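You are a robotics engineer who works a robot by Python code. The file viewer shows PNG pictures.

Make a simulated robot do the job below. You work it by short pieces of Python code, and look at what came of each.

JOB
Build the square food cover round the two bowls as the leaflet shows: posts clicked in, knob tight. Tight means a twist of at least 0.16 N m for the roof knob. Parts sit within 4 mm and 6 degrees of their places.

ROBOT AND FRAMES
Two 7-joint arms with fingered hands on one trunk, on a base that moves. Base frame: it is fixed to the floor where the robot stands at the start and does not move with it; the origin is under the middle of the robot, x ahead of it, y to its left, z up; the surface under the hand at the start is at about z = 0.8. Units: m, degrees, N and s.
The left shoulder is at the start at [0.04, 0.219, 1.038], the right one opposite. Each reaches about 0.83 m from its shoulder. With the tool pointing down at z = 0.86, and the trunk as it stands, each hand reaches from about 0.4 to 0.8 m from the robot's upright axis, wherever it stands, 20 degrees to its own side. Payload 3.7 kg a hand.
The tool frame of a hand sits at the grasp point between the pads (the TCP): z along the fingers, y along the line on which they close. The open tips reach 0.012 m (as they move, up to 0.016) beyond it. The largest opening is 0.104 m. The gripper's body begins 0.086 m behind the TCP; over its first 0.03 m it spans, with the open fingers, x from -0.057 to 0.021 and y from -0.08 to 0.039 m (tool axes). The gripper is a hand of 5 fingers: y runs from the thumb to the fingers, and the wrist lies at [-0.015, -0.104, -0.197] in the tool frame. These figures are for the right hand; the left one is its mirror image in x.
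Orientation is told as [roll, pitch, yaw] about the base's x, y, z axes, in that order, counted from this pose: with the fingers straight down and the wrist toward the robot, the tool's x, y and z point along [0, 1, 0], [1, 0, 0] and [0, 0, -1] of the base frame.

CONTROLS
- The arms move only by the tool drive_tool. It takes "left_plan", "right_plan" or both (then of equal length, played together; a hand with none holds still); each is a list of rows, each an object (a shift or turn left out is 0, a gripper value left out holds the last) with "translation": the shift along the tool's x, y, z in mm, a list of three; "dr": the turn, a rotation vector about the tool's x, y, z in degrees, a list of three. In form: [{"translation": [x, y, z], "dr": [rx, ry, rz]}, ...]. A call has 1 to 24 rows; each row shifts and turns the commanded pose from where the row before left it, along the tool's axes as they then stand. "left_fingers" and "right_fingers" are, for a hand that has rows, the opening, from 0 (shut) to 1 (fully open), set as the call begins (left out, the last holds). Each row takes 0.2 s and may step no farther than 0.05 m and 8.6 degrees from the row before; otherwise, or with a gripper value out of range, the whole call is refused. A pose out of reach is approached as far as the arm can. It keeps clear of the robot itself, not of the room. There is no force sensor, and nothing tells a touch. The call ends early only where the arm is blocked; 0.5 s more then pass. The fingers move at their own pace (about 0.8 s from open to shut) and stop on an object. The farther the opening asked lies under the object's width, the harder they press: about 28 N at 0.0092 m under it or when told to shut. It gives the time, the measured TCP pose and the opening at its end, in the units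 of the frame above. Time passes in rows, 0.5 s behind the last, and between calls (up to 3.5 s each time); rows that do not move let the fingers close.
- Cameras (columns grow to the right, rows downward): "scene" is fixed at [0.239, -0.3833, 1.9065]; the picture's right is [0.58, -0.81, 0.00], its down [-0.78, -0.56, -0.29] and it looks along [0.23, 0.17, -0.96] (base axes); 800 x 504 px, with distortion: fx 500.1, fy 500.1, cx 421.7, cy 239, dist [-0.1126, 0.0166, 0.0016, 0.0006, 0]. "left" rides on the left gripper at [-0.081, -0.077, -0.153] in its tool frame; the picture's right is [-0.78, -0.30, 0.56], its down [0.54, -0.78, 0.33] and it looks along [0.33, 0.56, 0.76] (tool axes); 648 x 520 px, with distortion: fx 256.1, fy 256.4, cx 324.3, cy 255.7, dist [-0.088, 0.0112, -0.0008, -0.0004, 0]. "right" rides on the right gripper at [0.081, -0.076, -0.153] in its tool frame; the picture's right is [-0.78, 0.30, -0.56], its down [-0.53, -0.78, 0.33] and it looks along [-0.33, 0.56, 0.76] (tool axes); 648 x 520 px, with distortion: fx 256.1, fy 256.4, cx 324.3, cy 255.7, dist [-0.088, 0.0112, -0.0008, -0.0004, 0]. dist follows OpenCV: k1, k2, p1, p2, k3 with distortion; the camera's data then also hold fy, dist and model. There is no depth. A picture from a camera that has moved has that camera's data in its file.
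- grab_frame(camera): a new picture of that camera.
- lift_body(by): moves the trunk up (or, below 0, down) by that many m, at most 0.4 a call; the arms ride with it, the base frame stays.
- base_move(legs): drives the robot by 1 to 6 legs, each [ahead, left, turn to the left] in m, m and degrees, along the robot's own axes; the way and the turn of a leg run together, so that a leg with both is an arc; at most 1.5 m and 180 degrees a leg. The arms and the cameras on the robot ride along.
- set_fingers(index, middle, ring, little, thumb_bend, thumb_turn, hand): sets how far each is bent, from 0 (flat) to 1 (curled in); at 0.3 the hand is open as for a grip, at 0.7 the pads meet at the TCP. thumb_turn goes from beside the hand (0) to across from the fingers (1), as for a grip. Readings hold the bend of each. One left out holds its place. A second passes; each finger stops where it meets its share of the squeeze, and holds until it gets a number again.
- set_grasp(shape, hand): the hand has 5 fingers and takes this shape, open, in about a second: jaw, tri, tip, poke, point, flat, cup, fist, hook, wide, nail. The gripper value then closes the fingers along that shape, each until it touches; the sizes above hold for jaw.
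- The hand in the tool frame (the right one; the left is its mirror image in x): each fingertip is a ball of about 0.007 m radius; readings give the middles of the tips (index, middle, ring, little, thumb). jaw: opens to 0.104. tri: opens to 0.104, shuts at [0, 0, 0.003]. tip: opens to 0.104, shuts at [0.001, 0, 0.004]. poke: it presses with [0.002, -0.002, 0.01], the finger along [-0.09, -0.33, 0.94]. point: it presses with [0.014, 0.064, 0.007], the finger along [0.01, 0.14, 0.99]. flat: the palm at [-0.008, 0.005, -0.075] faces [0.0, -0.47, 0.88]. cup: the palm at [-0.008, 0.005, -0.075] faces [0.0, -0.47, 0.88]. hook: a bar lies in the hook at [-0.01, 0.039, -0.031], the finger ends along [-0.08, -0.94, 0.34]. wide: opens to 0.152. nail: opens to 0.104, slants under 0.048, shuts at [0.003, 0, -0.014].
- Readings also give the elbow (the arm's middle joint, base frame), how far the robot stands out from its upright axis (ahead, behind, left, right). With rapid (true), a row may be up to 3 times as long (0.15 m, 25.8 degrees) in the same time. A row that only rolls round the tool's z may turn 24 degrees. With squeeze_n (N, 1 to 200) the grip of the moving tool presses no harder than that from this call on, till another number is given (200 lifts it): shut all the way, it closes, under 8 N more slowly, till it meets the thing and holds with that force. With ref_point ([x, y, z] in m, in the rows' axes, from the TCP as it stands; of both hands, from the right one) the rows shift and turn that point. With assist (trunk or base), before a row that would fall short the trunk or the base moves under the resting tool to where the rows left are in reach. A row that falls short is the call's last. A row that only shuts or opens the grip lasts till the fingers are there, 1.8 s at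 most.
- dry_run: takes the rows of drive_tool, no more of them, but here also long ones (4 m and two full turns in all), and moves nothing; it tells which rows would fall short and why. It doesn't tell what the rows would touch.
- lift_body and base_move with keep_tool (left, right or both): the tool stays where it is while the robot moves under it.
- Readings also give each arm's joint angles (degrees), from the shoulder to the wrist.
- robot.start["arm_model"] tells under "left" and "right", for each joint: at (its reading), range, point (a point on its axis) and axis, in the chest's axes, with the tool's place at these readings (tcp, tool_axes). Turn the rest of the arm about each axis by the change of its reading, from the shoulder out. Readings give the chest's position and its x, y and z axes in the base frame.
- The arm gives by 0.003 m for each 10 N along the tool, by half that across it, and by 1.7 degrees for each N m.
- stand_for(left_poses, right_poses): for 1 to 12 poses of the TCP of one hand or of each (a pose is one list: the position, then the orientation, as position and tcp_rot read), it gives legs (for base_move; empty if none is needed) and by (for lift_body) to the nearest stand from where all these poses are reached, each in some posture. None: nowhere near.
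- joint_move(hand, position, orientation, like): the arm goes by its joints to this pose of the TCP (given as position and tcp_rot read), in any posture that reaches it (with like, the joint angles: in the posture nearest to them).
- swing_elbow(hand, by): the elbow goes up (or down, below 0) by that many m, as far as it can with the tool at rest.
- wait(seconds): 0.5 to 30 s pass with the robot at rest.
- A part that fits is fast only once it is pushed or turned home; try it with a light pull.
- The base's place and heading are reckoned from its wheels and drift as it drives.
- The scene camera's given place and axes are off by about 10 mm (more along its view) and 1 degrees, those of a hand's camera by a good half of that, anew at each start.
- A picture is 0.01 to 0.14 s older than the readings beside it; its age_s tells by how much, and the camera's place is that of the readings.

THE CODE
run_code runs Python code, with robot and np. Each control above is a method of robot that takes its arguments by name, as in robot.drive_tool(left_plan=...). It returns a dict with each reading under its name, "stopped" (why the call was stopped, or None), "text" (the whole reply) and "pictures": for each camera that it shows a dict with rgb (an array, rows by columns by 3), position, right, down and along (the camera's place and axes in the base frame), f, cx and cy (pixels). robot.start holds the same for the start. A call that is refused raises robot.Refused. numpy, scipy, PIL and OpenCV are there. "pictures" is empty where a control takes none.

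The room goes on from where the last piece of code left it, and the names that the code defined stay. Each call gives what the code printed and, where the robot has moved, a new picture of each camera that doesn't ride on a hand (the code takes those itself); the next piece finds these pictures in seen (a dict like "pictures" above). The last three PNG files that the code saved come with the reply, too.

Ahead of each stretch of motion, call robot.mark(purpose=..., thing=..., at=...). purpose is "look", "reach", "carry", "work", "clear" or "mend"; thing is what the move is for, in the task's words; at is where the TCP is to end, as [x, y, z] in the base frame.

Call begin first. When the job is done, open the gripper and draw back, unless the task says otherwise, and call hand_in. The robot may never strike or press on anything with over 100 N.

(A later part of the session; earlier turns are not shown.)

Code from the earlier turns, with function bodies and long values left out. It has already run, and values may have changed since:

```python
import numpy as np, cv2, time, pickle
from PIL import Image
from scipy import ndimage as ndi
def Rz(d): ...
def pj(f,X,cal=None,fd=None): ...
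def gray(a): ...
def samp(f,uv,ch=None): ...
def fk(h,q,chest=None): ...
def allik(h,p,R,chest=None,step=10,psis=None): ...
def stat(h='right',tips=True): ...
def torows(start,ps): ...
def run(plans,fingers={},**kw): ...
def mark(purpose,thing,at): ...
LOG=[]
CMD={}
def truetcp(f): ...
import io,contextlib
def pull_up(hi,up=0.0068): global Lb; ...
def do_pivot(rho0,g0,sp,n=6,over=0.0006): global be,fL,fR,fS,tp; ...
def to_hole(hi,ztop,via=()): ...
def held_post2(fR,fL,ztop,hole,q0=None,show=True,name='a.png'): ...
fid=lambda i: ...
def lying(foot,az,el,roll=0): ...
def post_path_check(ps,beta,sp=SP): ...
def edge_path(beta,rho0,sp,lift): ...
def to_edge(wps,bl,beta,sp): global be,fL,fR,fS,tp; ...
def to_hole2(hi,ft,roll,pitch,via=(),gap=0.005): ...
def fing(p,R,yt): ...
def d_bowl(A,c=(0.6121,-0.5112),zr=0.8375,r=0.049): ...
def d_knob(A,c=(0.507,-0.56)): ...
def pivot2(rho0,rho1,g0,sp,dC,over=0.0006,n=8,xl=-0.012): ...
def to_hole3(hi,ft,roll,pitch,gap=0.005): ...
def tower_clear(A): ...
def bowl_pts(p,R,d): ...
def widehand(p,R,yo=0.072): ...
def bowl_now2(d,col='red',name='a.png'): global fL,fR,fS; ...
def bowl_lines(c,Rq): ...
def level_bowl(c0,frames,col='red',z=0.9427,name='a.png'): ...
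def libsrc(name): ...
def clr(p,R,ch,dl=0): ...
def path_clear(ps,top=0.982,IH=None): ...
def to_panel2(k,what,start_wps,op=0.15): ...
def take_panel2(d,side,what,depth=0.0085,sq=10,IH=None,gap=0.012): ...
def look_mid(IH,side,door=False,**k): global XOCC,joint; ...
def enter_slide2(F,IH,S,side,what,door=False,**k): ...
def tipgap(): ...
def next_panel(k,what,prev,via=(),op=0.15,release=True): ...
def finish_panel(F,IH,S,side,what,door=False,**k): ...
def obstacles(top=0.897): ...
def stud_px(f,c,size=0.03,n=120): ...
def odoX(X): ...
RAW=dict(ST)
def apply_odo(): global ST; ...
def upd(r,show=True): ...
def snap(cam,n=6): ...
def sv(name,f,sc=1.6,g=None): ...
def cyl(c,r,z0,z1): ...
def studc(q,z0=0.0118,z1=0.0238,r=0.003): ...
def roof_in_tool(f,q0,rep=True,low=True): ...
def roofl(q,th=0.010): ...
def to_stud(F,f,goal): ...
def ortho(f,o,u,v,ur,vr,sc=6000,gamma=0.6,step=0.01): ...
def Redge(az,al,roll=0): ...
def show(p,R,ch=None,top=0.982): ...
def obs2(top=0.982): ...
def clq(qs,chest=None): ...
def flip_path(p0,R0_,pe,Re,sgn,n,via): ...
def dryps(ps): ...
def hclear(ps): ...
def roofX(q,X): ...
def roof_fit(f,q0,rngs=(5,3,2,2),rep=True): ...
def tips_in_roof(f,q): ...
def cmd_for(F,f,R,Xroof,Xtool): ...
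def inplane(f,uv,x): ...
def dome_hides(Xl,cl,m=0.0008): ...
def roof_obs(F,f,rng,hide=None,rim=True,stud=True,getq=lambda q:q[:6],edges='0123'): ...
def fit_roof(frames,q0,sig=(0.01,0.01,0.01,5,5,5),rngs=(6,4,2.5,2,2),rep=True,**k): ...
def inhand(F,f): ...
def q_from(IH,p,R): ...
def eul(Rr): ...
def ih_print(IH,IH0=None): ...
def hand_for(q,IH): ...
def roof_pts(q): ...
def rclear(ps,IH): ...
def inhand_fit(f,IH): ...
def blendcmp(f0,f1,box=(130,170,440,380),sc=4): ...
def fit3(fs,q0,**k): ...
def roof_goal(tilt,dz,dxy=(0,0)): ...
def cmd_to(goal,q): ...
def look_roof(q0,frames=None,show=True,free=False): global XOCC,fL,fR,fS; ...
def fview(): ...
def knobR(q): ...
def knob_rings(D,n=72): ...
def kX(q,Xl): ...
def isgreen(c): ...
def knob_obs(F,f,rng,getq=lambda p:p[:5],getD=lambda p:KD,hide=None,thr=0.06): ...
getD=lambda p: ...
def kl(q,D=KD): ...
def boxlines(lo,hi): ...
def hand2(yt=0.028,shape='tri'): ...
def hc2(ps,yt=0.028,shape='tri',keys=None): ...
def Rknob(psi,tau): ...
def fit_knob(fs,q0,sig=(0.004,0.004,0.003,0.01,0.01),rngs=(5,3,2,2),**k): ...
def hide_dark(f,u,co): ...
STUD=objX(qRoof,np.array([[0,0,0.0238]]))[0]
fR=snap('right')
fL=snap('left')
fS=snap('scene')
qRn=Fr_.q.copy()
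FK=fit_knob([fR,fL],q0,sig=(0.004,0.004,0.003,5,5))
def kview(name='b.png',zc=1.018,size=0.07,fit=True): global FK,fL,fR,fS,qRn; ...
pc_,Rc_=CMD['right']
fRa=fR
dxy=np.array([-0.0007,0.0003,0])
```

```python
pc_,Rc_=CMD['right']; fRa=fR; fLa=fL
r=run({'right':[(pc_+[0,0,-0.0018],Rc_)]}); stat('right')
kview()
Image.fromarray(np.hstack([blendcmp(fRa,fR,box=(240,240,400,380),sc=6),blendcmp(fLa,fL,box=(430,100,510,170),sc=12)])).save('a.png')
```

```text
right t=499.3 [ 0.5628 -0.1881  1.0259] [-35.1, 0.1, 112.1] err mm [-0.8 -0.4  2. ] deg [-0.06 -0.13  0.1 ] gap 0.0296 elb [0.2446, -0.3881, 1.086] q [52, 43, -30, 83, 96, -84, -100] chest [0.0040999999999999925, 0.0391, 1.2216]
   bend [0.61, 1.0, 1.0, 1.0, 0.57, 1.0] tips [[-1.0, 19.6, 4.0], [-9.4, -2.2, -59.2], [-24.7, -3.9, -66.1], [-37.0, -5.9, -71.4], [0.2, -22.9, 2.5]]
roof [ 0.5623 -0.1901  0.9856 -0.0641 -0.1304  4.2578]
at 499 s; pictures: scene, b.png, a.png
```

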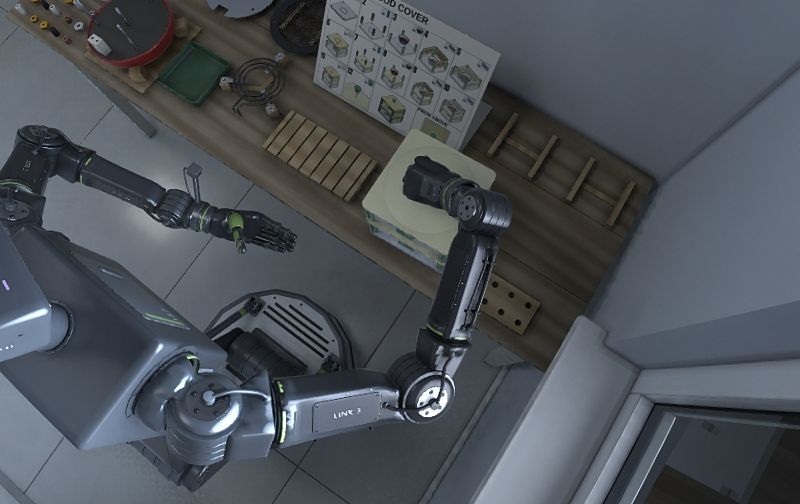

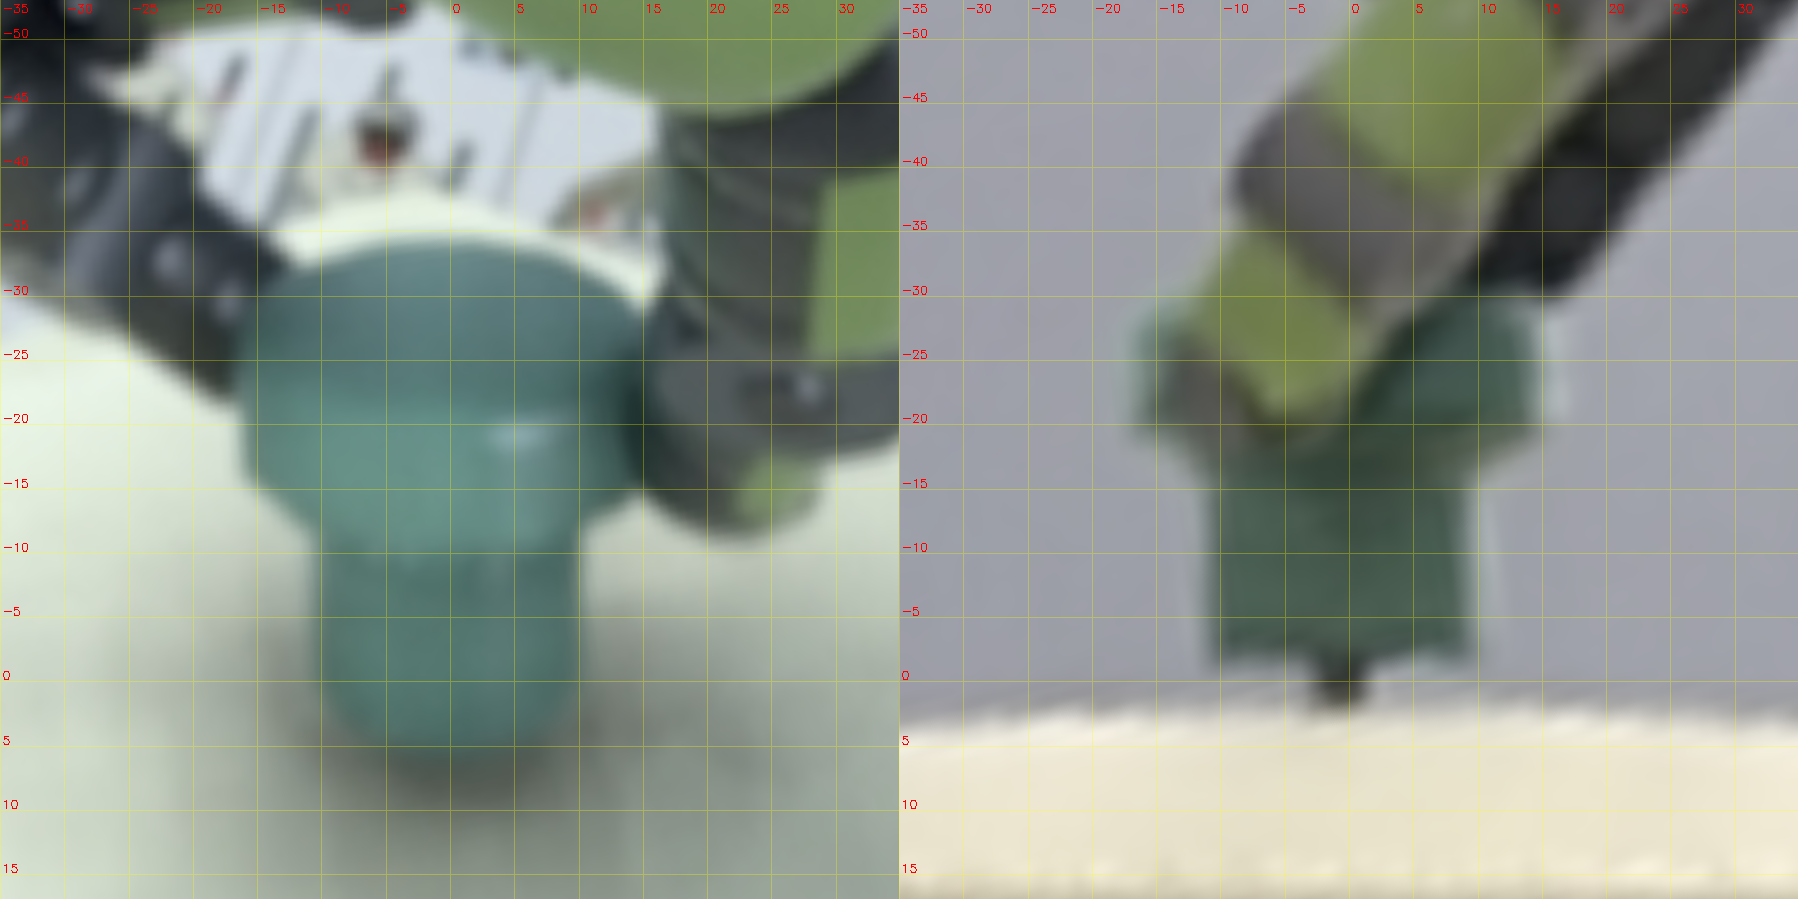

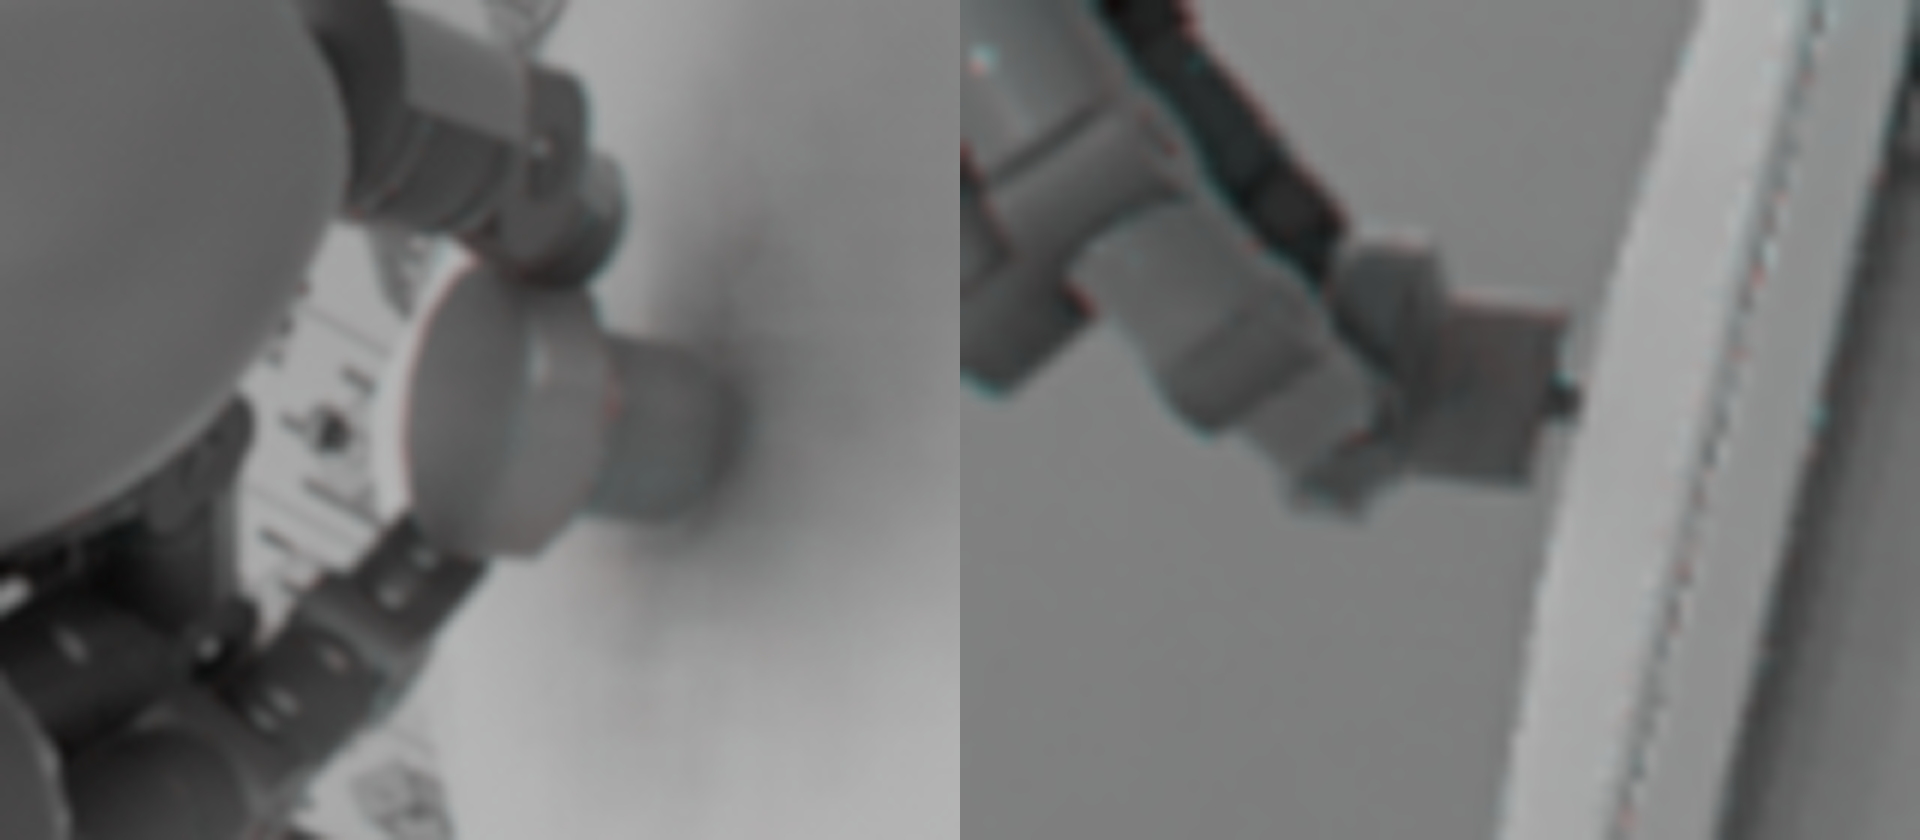

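```python
AXK=np.array([0.5626,-0.1901,0])
def turn_ps(ang,dz,n,start=None):
    p,R=CMD['right'] if start is None else start
    return [(AXK+Rz(ang*t)@(p-AXK)+[0,0,dz*t],Rz(ang*t)@R) for t in np.linspace(0,1,n+1)[1:]]
ps=turn_ps(-152,-0.001,19); dryps(ps); print(hc2(ps,0.021,'tip'))
fS0k,fL0k,fR0k=fS,fL,fR
mark('work','knob',ps[-1][0])
r=run({'right':ps[:9]}); stat('right')
kview()
Image.fromarray(np.hstack([blendcmp(fR0k,fR,box=(240,240,400,380),sc=6),blendcmp(fL0k,fL,box=(290,10,530,220),sc=4)])).save('a.png')
```

```text
dry 19 every row is in reach
{'sill': (260, 0), 'wall': (239, 0), 'table': (207, 18), 'holder': (238, 5), 'tower': (9, 18)}
right t=501.5 [ 0.566  -0.1877  1.0265] [-35.1, -0.2, 40.2] err mm [0.8 2.7 3.1] deg [ 0.05 -0.22  0.2 ] gap 0.0299 elb [0.2414, -0.368, 1.0551] q [46, 38, -36, 112, 30, -84, -10] chest [0.00520000000000001, 0.0404, 1.2201]
   bend [0.61, 1.0, 1.0, 1.0, 0.58, 1.0] tips [[0.5, 18.2, 3.1], [-9.4, -2.2, -59.2], [-24.7, -3.9, -66.1], [-37.0, -5.9, -71.4], [-1.0, -23.2, 2.1]]
roof [ 0.5627 -0.1904  0.9869 -0.8076 -0.0722  4.21  ]
at 502 s; pictures: scene, b.png, a.png
```

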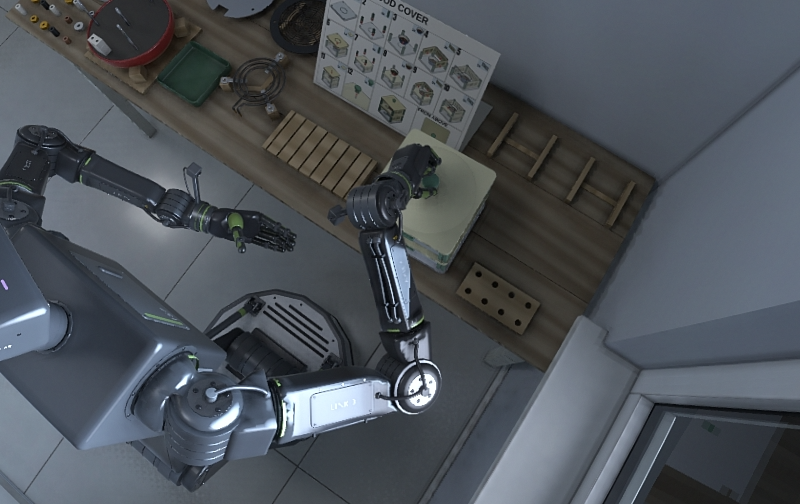

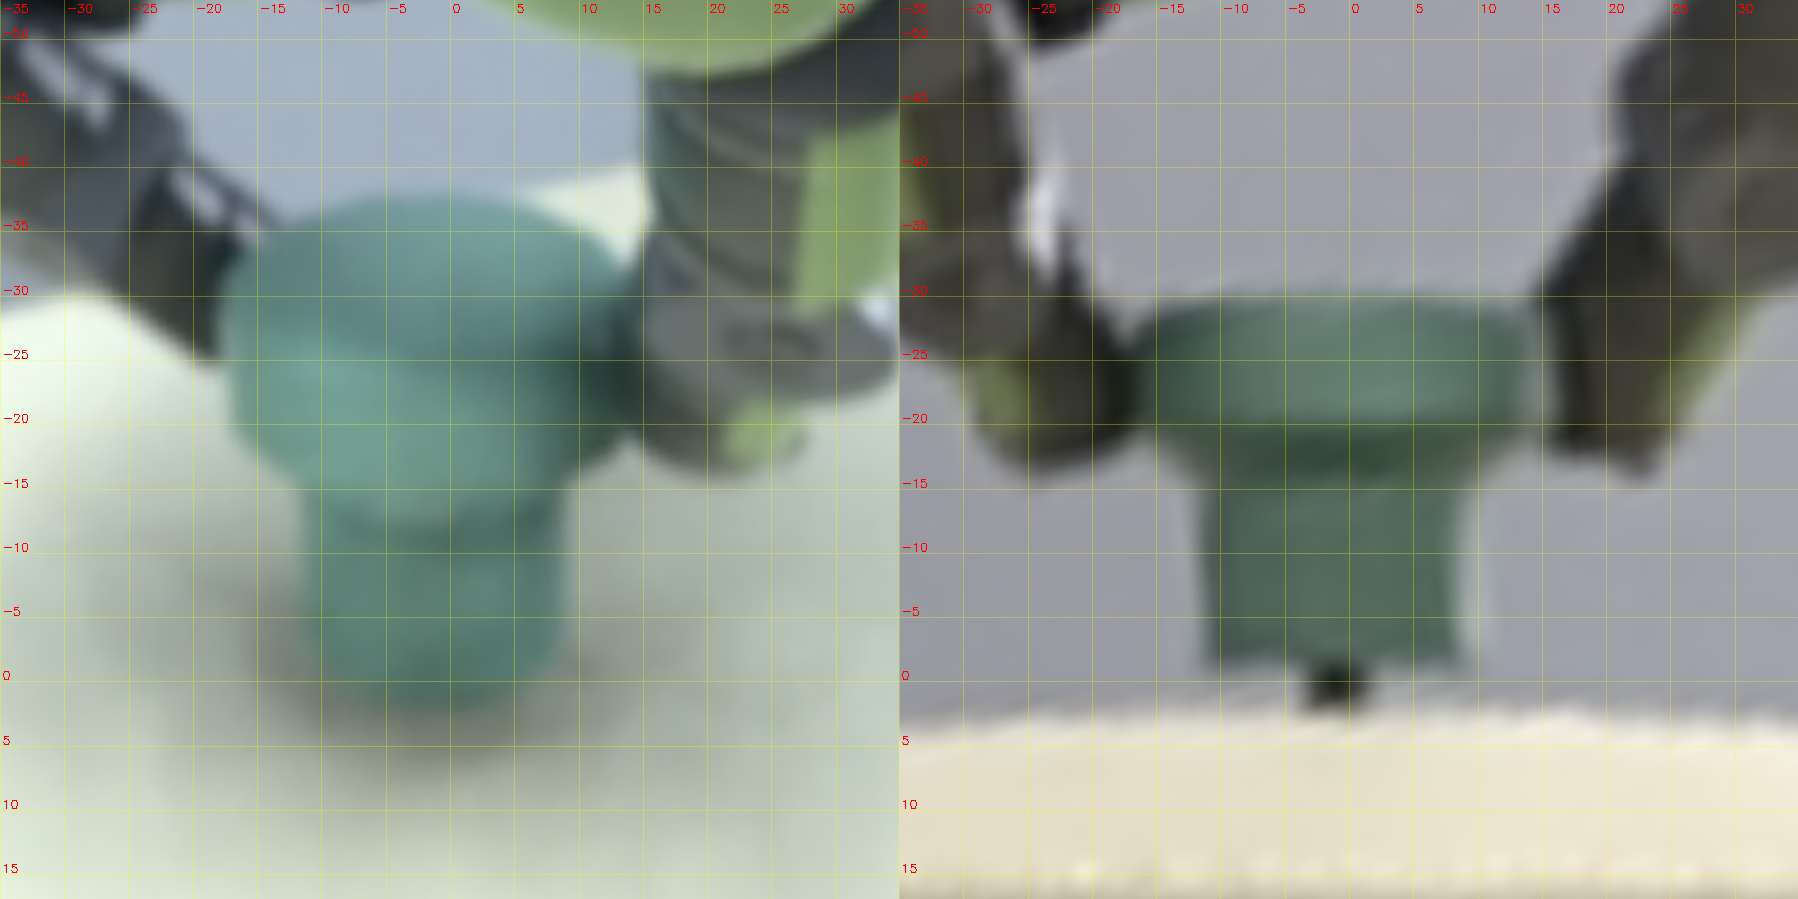

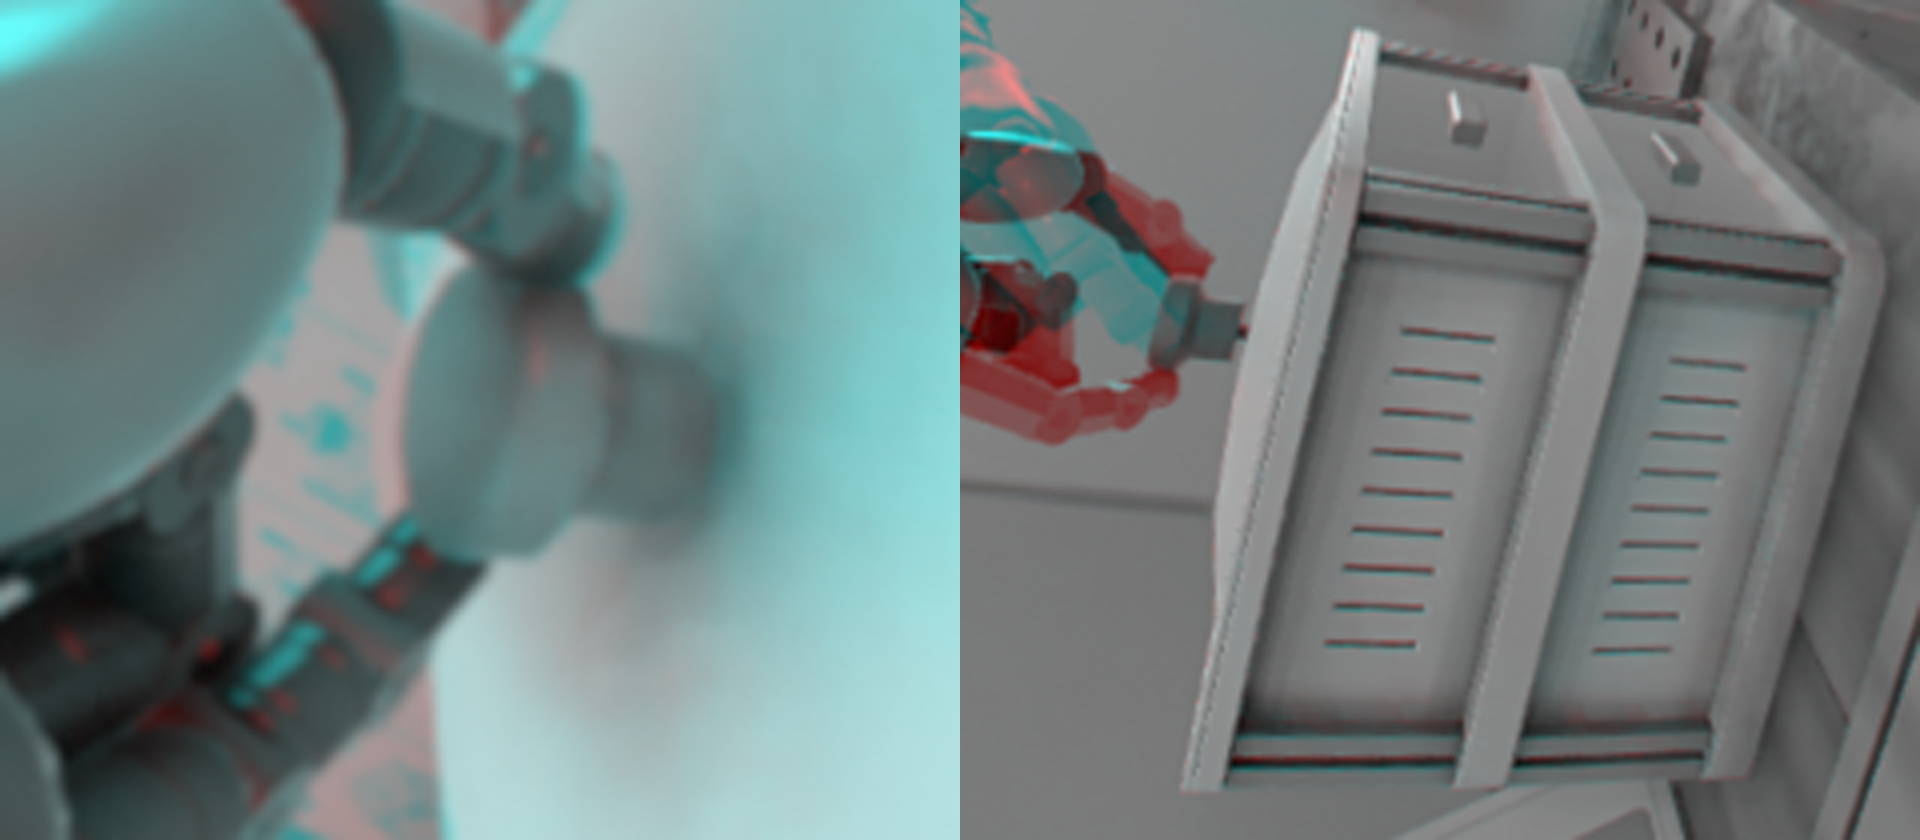

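```python
fS1k,fL1k,fR1k=fS,fL,fR
ps=turn_ps(-80,0.0,10)
ps=[(p+np.array([-0.0004,-0.0004,0])*min(1,(i+1)/3),R) for i,(p,R) in enumerate(ps)]
r=run({'right':ps}); stat('right')
kview()
Image.fromarray(np.hstack([blendcmp(fR0k,fR,box=(240,240,400,380),sc=6),blendcmp(fL0k,fL,box=(290,10,530,220),sc=4)])).save('a.png')
```

```text
right t=504.1 [ 0.5626 -0.1913  1.0269] [-34.9, 0.0, -39.9] err mm [0.2 1.8 3.5] deg [ 0.08 -0.06  0.1 ] gap 0.0301 elb [0.3038, -0.127, 1.0492] q [53, -8, -13, 71, -50, -116, 17] chest [0.005899999999999989, 0.0401, 1.2223]
   bend [0.61, 1.0, 1.0, 1.0, 0.58, 1.0] tips [[0.5, 18.2, 3.1], [-9.4, -2.2, -59.2], [-24.7, -3.9, -66.1], [-37.0, -5.9, -71.4], [0.4, -23.0, 2.3]]
roof [ 0.5609 -0.1902  0.9851  0.0802 -0.505   3.9839]
at 504 s; pictures: scene, b.png, a.png
```

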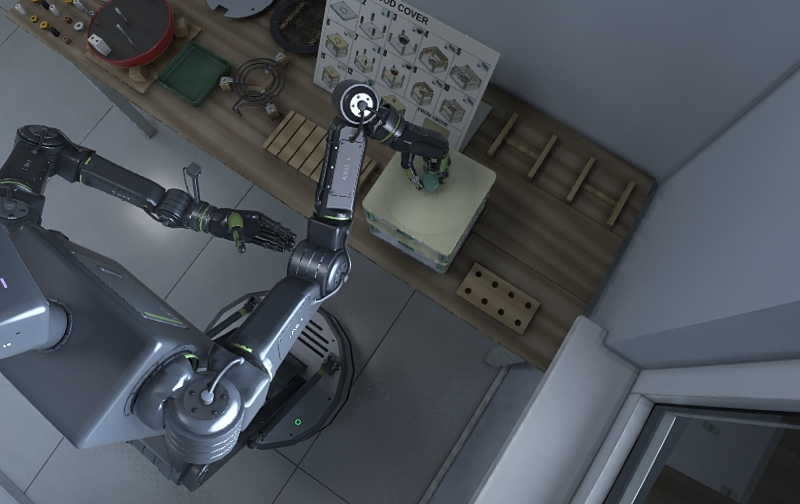

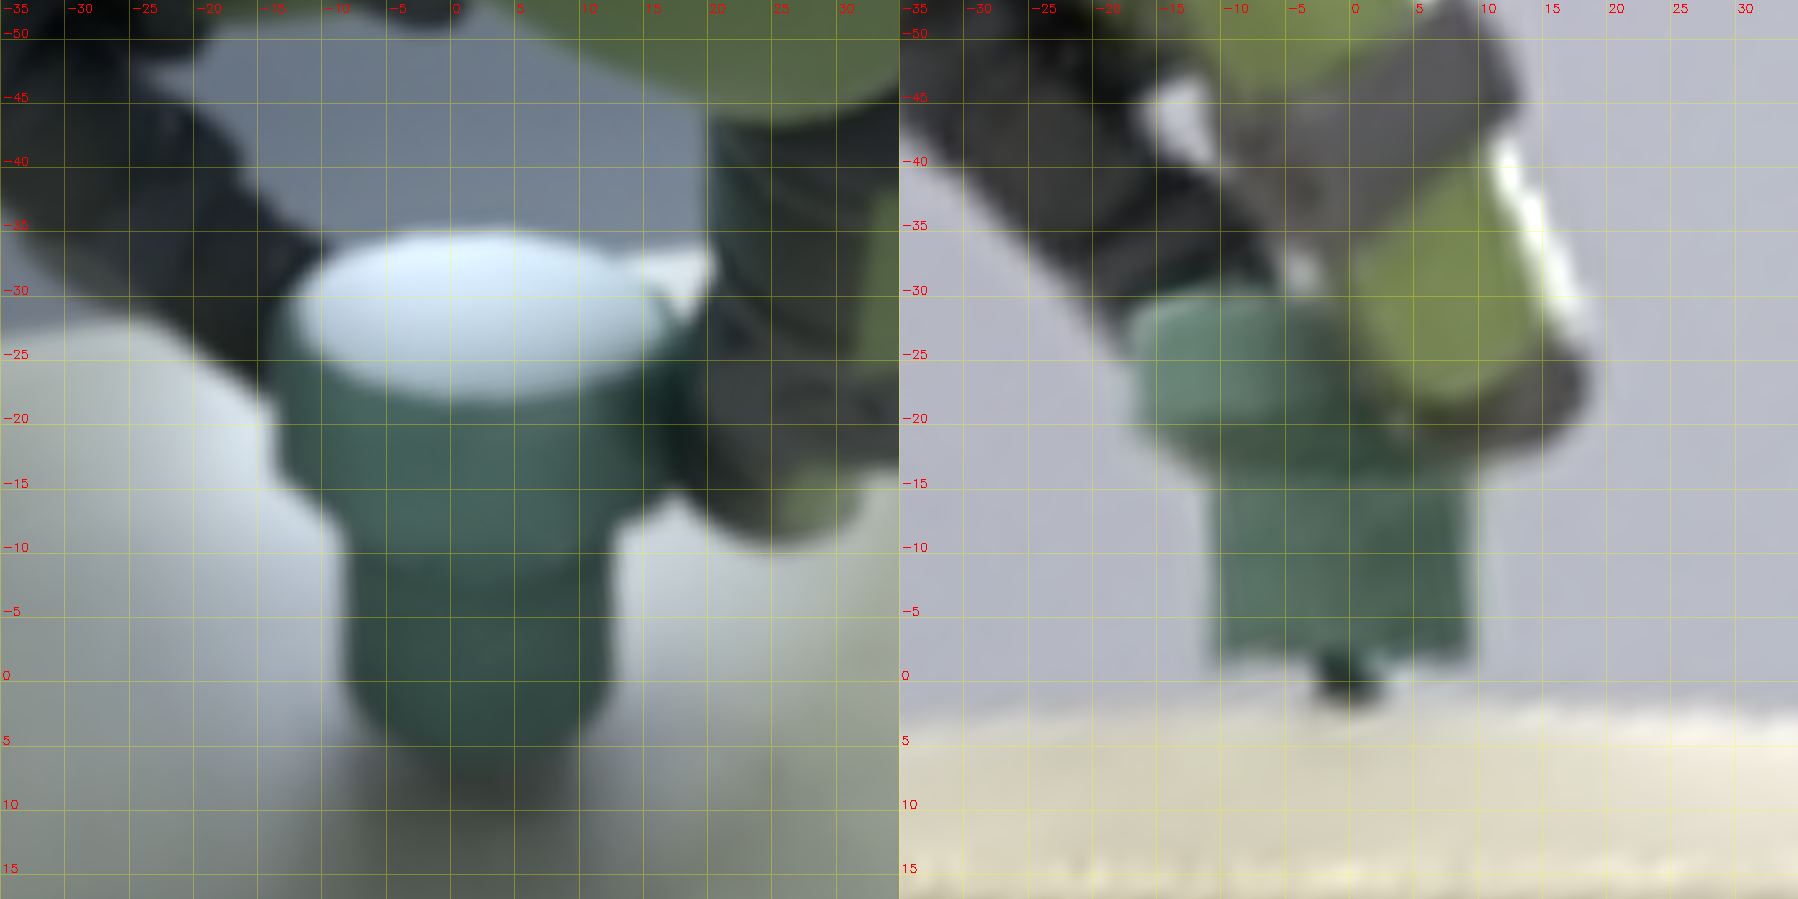

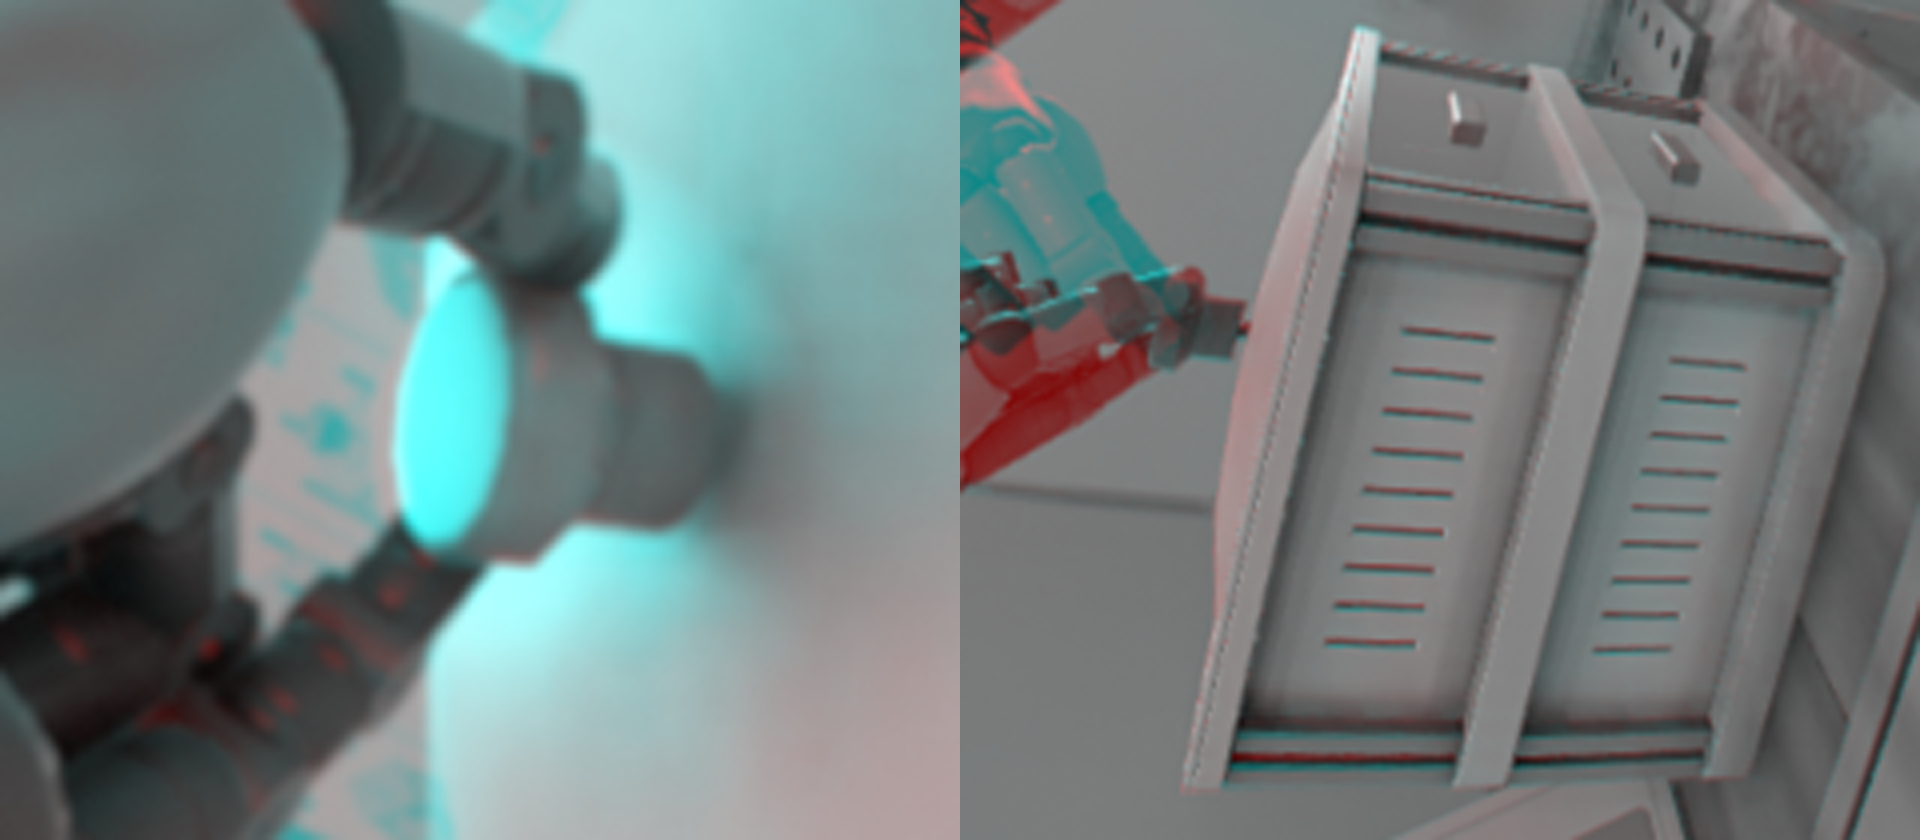

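```python
def kprof(f,u0,u1,z0=0.990,z1=1.012,ax=None):
    ax=AXK if ax is None else ax
    d=ax-np.r_[f['pn'][:2],0]; d/=np.linalg.norm(d); u=np.array([d[1],-d[0],0])
    zs=np.arange(z0,z1,0.0001); us=np.arange(u0,u1,0.0003)
    P=ax+us[None,:,None]*u+zs[:,None,None]*np.array([0,0,1.0])
    C=samp(f,pj(f,P.reshape(-1,3)).reshape(len(zs),len(us),2)).astype(float).mean(1)
    return zs,C
def kgap(f):
    res=[]
    for u0,u1 in((-0.0085,-0.0045),(0.004,0.0075)):
        zs,C=kprof(f,u0,u1); g=gray(C); dg=ndi.gaussian_filter1d(g,3,order=1)
        # reference: dome edge a little aside, background there
        zs2,C2=kprof(f,np.sign(u0)*0.017-0.003,np.sign(u0)*0.017+0.003); g2=gray(C2); dg2=ndi.gaussian_filter1d(g2,3,order=1)
        zd=zs2[np.argmin(dg2)]+0.017**2/2/0.34
        m=zs>zd+0.0018; zk=zs[m][np.argmin(dg[m])]
        res.append((zd,zk,(zk-zd)*1000))
    return np.round(res,4)
import matplotlib; matplotlib.use('Agg')
```

```text
Traceback (most recent call last):
  File "code412", line 18, in <module>
    import matplotlib; matplotlib.use('Agg')
    ^^^^^^^^^^^^^^^^^
ModuleNotFoundError: No module named 'matplotlib'
at 504 s; pictures: none, as the robot has not moved
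```

```python
for f in (fLa,fL0k,fL1k,fL): print(kgap(f).tolist())
W_=np.full((700,1400,3),255,np.uint8)
for j,(u0,u1) in enumerate(((-0.0085,-0.0045),(0.004,0.0075))):
  for f,c in ((fL0k,(255,0,0)),(fL1k,(0,160,0)),(fL,(0,0,255))):
    zs,C=kprof(f,u0,u1); g=gray(C); g=(g-g[-30:].mean())/(g[30:50].mean()-g[-30:].mean())
    cv2.polylines(W_,[np.c_[j*700+(zs-0.99)/0.022*690,640-g*560].astype(np.int32)],False,c,1)
for z in np.arange(0.99,1.012,0.001):
  for j in(0,1): x=int(j*700+(z-0.99)/0.022*690); cv2.line(W_,(x,680),(x,700),(0,0,0)); cv2.putText(W_,'%d'%round((z-1)*1000),(x,675),0,0.35,(0,0,0))
Image.fromarray(W_).save('a.png')
```

```text
[[0.9979, 1.0018, 3.875], [0.9982, 1.0017, 3.475]]
[[0.9978, 1.0015, 3.675], [0.998, 1.0018, 3.775]]
[[0.9976, 1.0012, 3.575], [0.998, 1.001, 2.975]]
[[0.998, 1.0017, 3.675], [0.9985, 1.0013, 2.775]]
at 504 s; pictures: a.png
```

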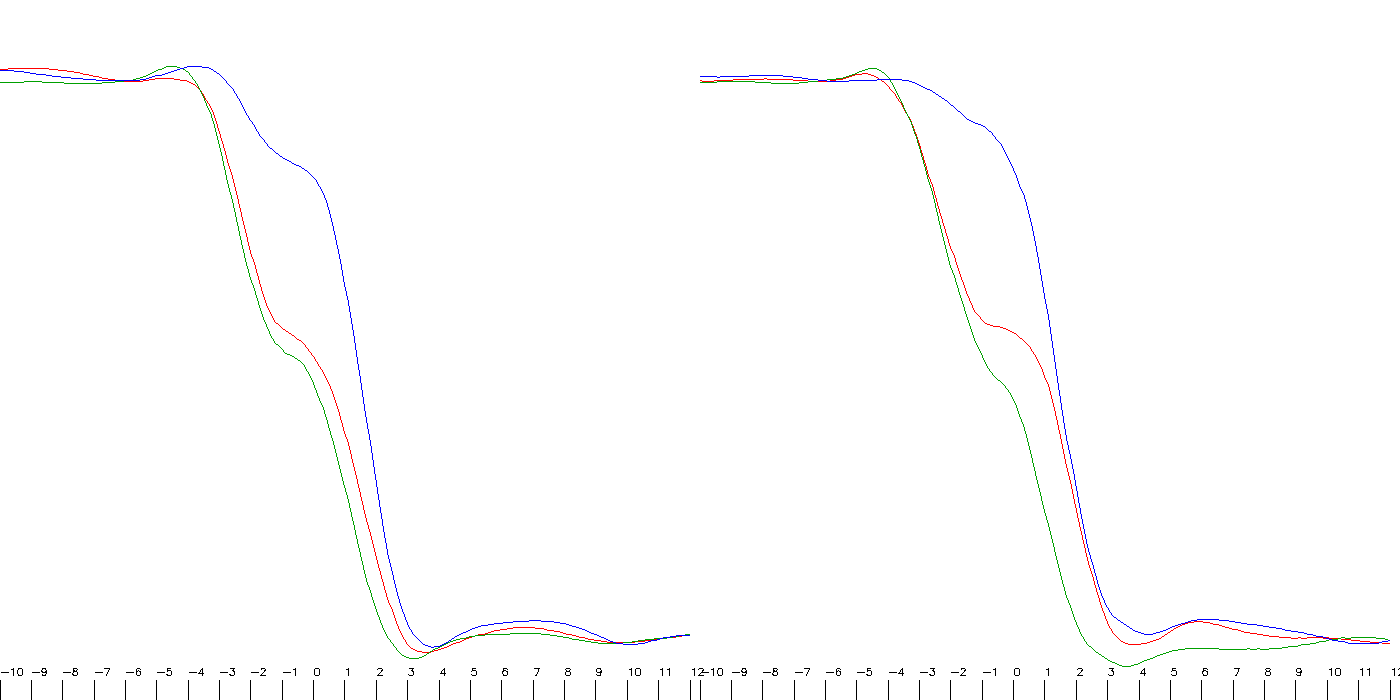

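```python
def kpose(psi,tau,z,lat=0.0003,pin_=-0.002):
    """hand pose that has the knob's axis between the tips"""
    e=Rz(psi)@np.array([1.0,0,0]); l=Rz(psi)@np.array([0,1.0,0])
    return np.r_[(AXK-pin_*e-lat*l)[:2],z],Rknob(psi,tau)
for top in (100,115,125):
    ps=[kpose(-40+(top+40)*t,35*(1-t),1.026) for t in np.linspace(0,1,9)[1:]]+[kpose(a,0,1.026) for a in np.arange(top-16,top-16*16.5,-16)]
    d=robot.dry_run(right_plan=torows(CMD['right'],ps)); print(top,[k for k in d if k not in RAW][:12],d['text'].split('\nright fingertips')[0][:900])
tp_,tR_=truetcp(fR); print(tp_,CMD['right'][0])
```

```text
100 ['every row is in reach', 'right fingertips at the last pose, as now bent (base frame)'] every row is in reach
115 ['every row is in reach', 'right fingertips at the last pose, as now bent (base frame)'] every row is in reach
125 ['every row is in reach', 'right fingertips at the last pose, as now bent (base frame)'] every row is in reach
[ 0.5604 -0.1906  1.0268] [ 0.5624 -0.1931  1.0234]
at 504 s; pictures: scene
```

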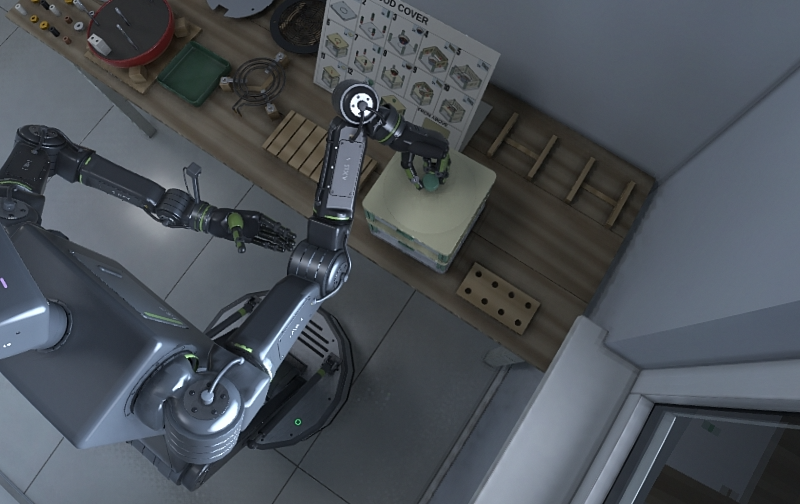

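```python
print(d['text'])
for psi in (125,110,90,60,30,0,-30,-60,-90,-110,-130):
    p,R=kpose(psi,0,1.026); s=allik('right',p,R,step=10); s=[x for x in s if x[3][5]<0]
    E=np.array([fk('right',x[3])[2][3] for x in s]); W=fk('right',s[0][3])[2][5] if s else None
    print(psi,len(s),'elbow z',E[:,2].min().round(2) if s else '',E[:,2].max().round(2) if s else '','lowest',E[np.argmin(E[:,2])].round(2) if s else '', 'wrist',W.round(2) if s else '')
print([ (l['right_elbow'] if 'right_elbow' in l else [k for k in l if 'elbow' in k]) for l in LOG[-1:]])
```

```text
every row is in reach
right fingertips at the last pose, as now bent (base frame): [[0.548, -0.206, 1.023], [0.555, -0.184, 1.085], [0.544, -0.172, 1.092], [0.536, -0.163, 1.097], [0.575, -0.175, 1.024]]
125 8 elbow z 1.19 1.27 lowest [ 0.34 -0.28  1.19] wrist [ 0.63 -0.27  1.22]
110 10 elbow z 1.15 1.29 lowest [ 0.33 -0.3   1.15] wrist [ 0.61 -0.28  1.22]
90 11 elbow z 1.09 1.29 lowest [ 0.31 -0.28  1.09] wrist [ 0.58 -0.29  1.22]
60 16 elbow z 1.04 1.34 lowest [ 0.3  -0.24  1.04] wrist [ 0.52 -0.29  1.22]
30 17 elbow z 1.01 1.38 lowest [ 0.28 -0.22  1.01] wrist [ 0.48 -0.25  1.22]
0 16 elbow z 1.0 1.37 lowest [ 0.27 -0.19  1.  ] wrist [ 0.46 -0.21  1.22]
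-30 15 elbow z 1.0 1.36 lowest [ 0.27 -0.16  1.  ] wrist [ 0.47 -0.15  1.22]
-60 7 elbow z 1.19 1.38 lowest [ 0.32 -0.34  1.19] wrist [ 0.5  -0.11  1.22]
-90 5 elbow z 1.25 1.35 lowest [ 0.34 -0.29  1.25] wrist [ 0.55 -0.09  1.22]
-110 4 elbow z 1.27 1.33 lowest [ 0.35 -0.26  1.27] wrist [ 0.58 -0.09  1.22]
-130 3 elbow z 1.27 1.3 lowest [ 0.35 -0.22  1.27] wrist [ 0.62 -0.1   1.22]
[[0.3038, -0.127, 1.0492]]
at 504 s; pictures: none, as the robot has not moved
```

```python
fR2k,fL2k=fR,fL
pE,RE=kpose(112,0,1.0265)
mark('reach','knob',pE)
pc_,Rc_=CMD['right']
r=run({'right':[(pc_+[0,0,0.001],Rc_),(pc_+[0,0,0.002],Rc_)]},{'right':0.52}); stat('right')
kview()
Image.fromarray(np.hstack([blendcmp(fR2k,fR,box=(240,240,400,380),sc=6),blendcmp(fL2k,fL,box=(430,100,510,170),sc=12)])).save('a.png'); print(kgap(fL).tolist())
```

```text
right t=505.7 [ 0.5621 -0.1925  1.026 ] [-34.9, -0.2, -39.8] err mm [-0.3  0.6  0.6] deg [-0.05 -0.22  0.2 ] gap 0.0538 elb [0.3041, -0.129, 1.047] q [53, -8, -14, 72, -50, -116, 16] chest [0.006099999999999994, 0.0399, 1.2223]
   bend [0.49, 0.93, 0.95, 0.96, 0.5, 1.0] tips [[-0.3, 33.9, 3.4], [-8.4, -4.4, -47.3], [-25.0, -6.0, -55.6], [-36.2, -8.3, -62.8], [-0.2, -35.4, 2.3]]
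roof [ 0.5635 -0.1895  0.9867 -0.6304  0.0657  3.9302]
[[0.9977, 1.0016, 3.875], [0.9983, 1.0011, 2.775]]
at 506 s; pictures: scene, b.png, a.png
```

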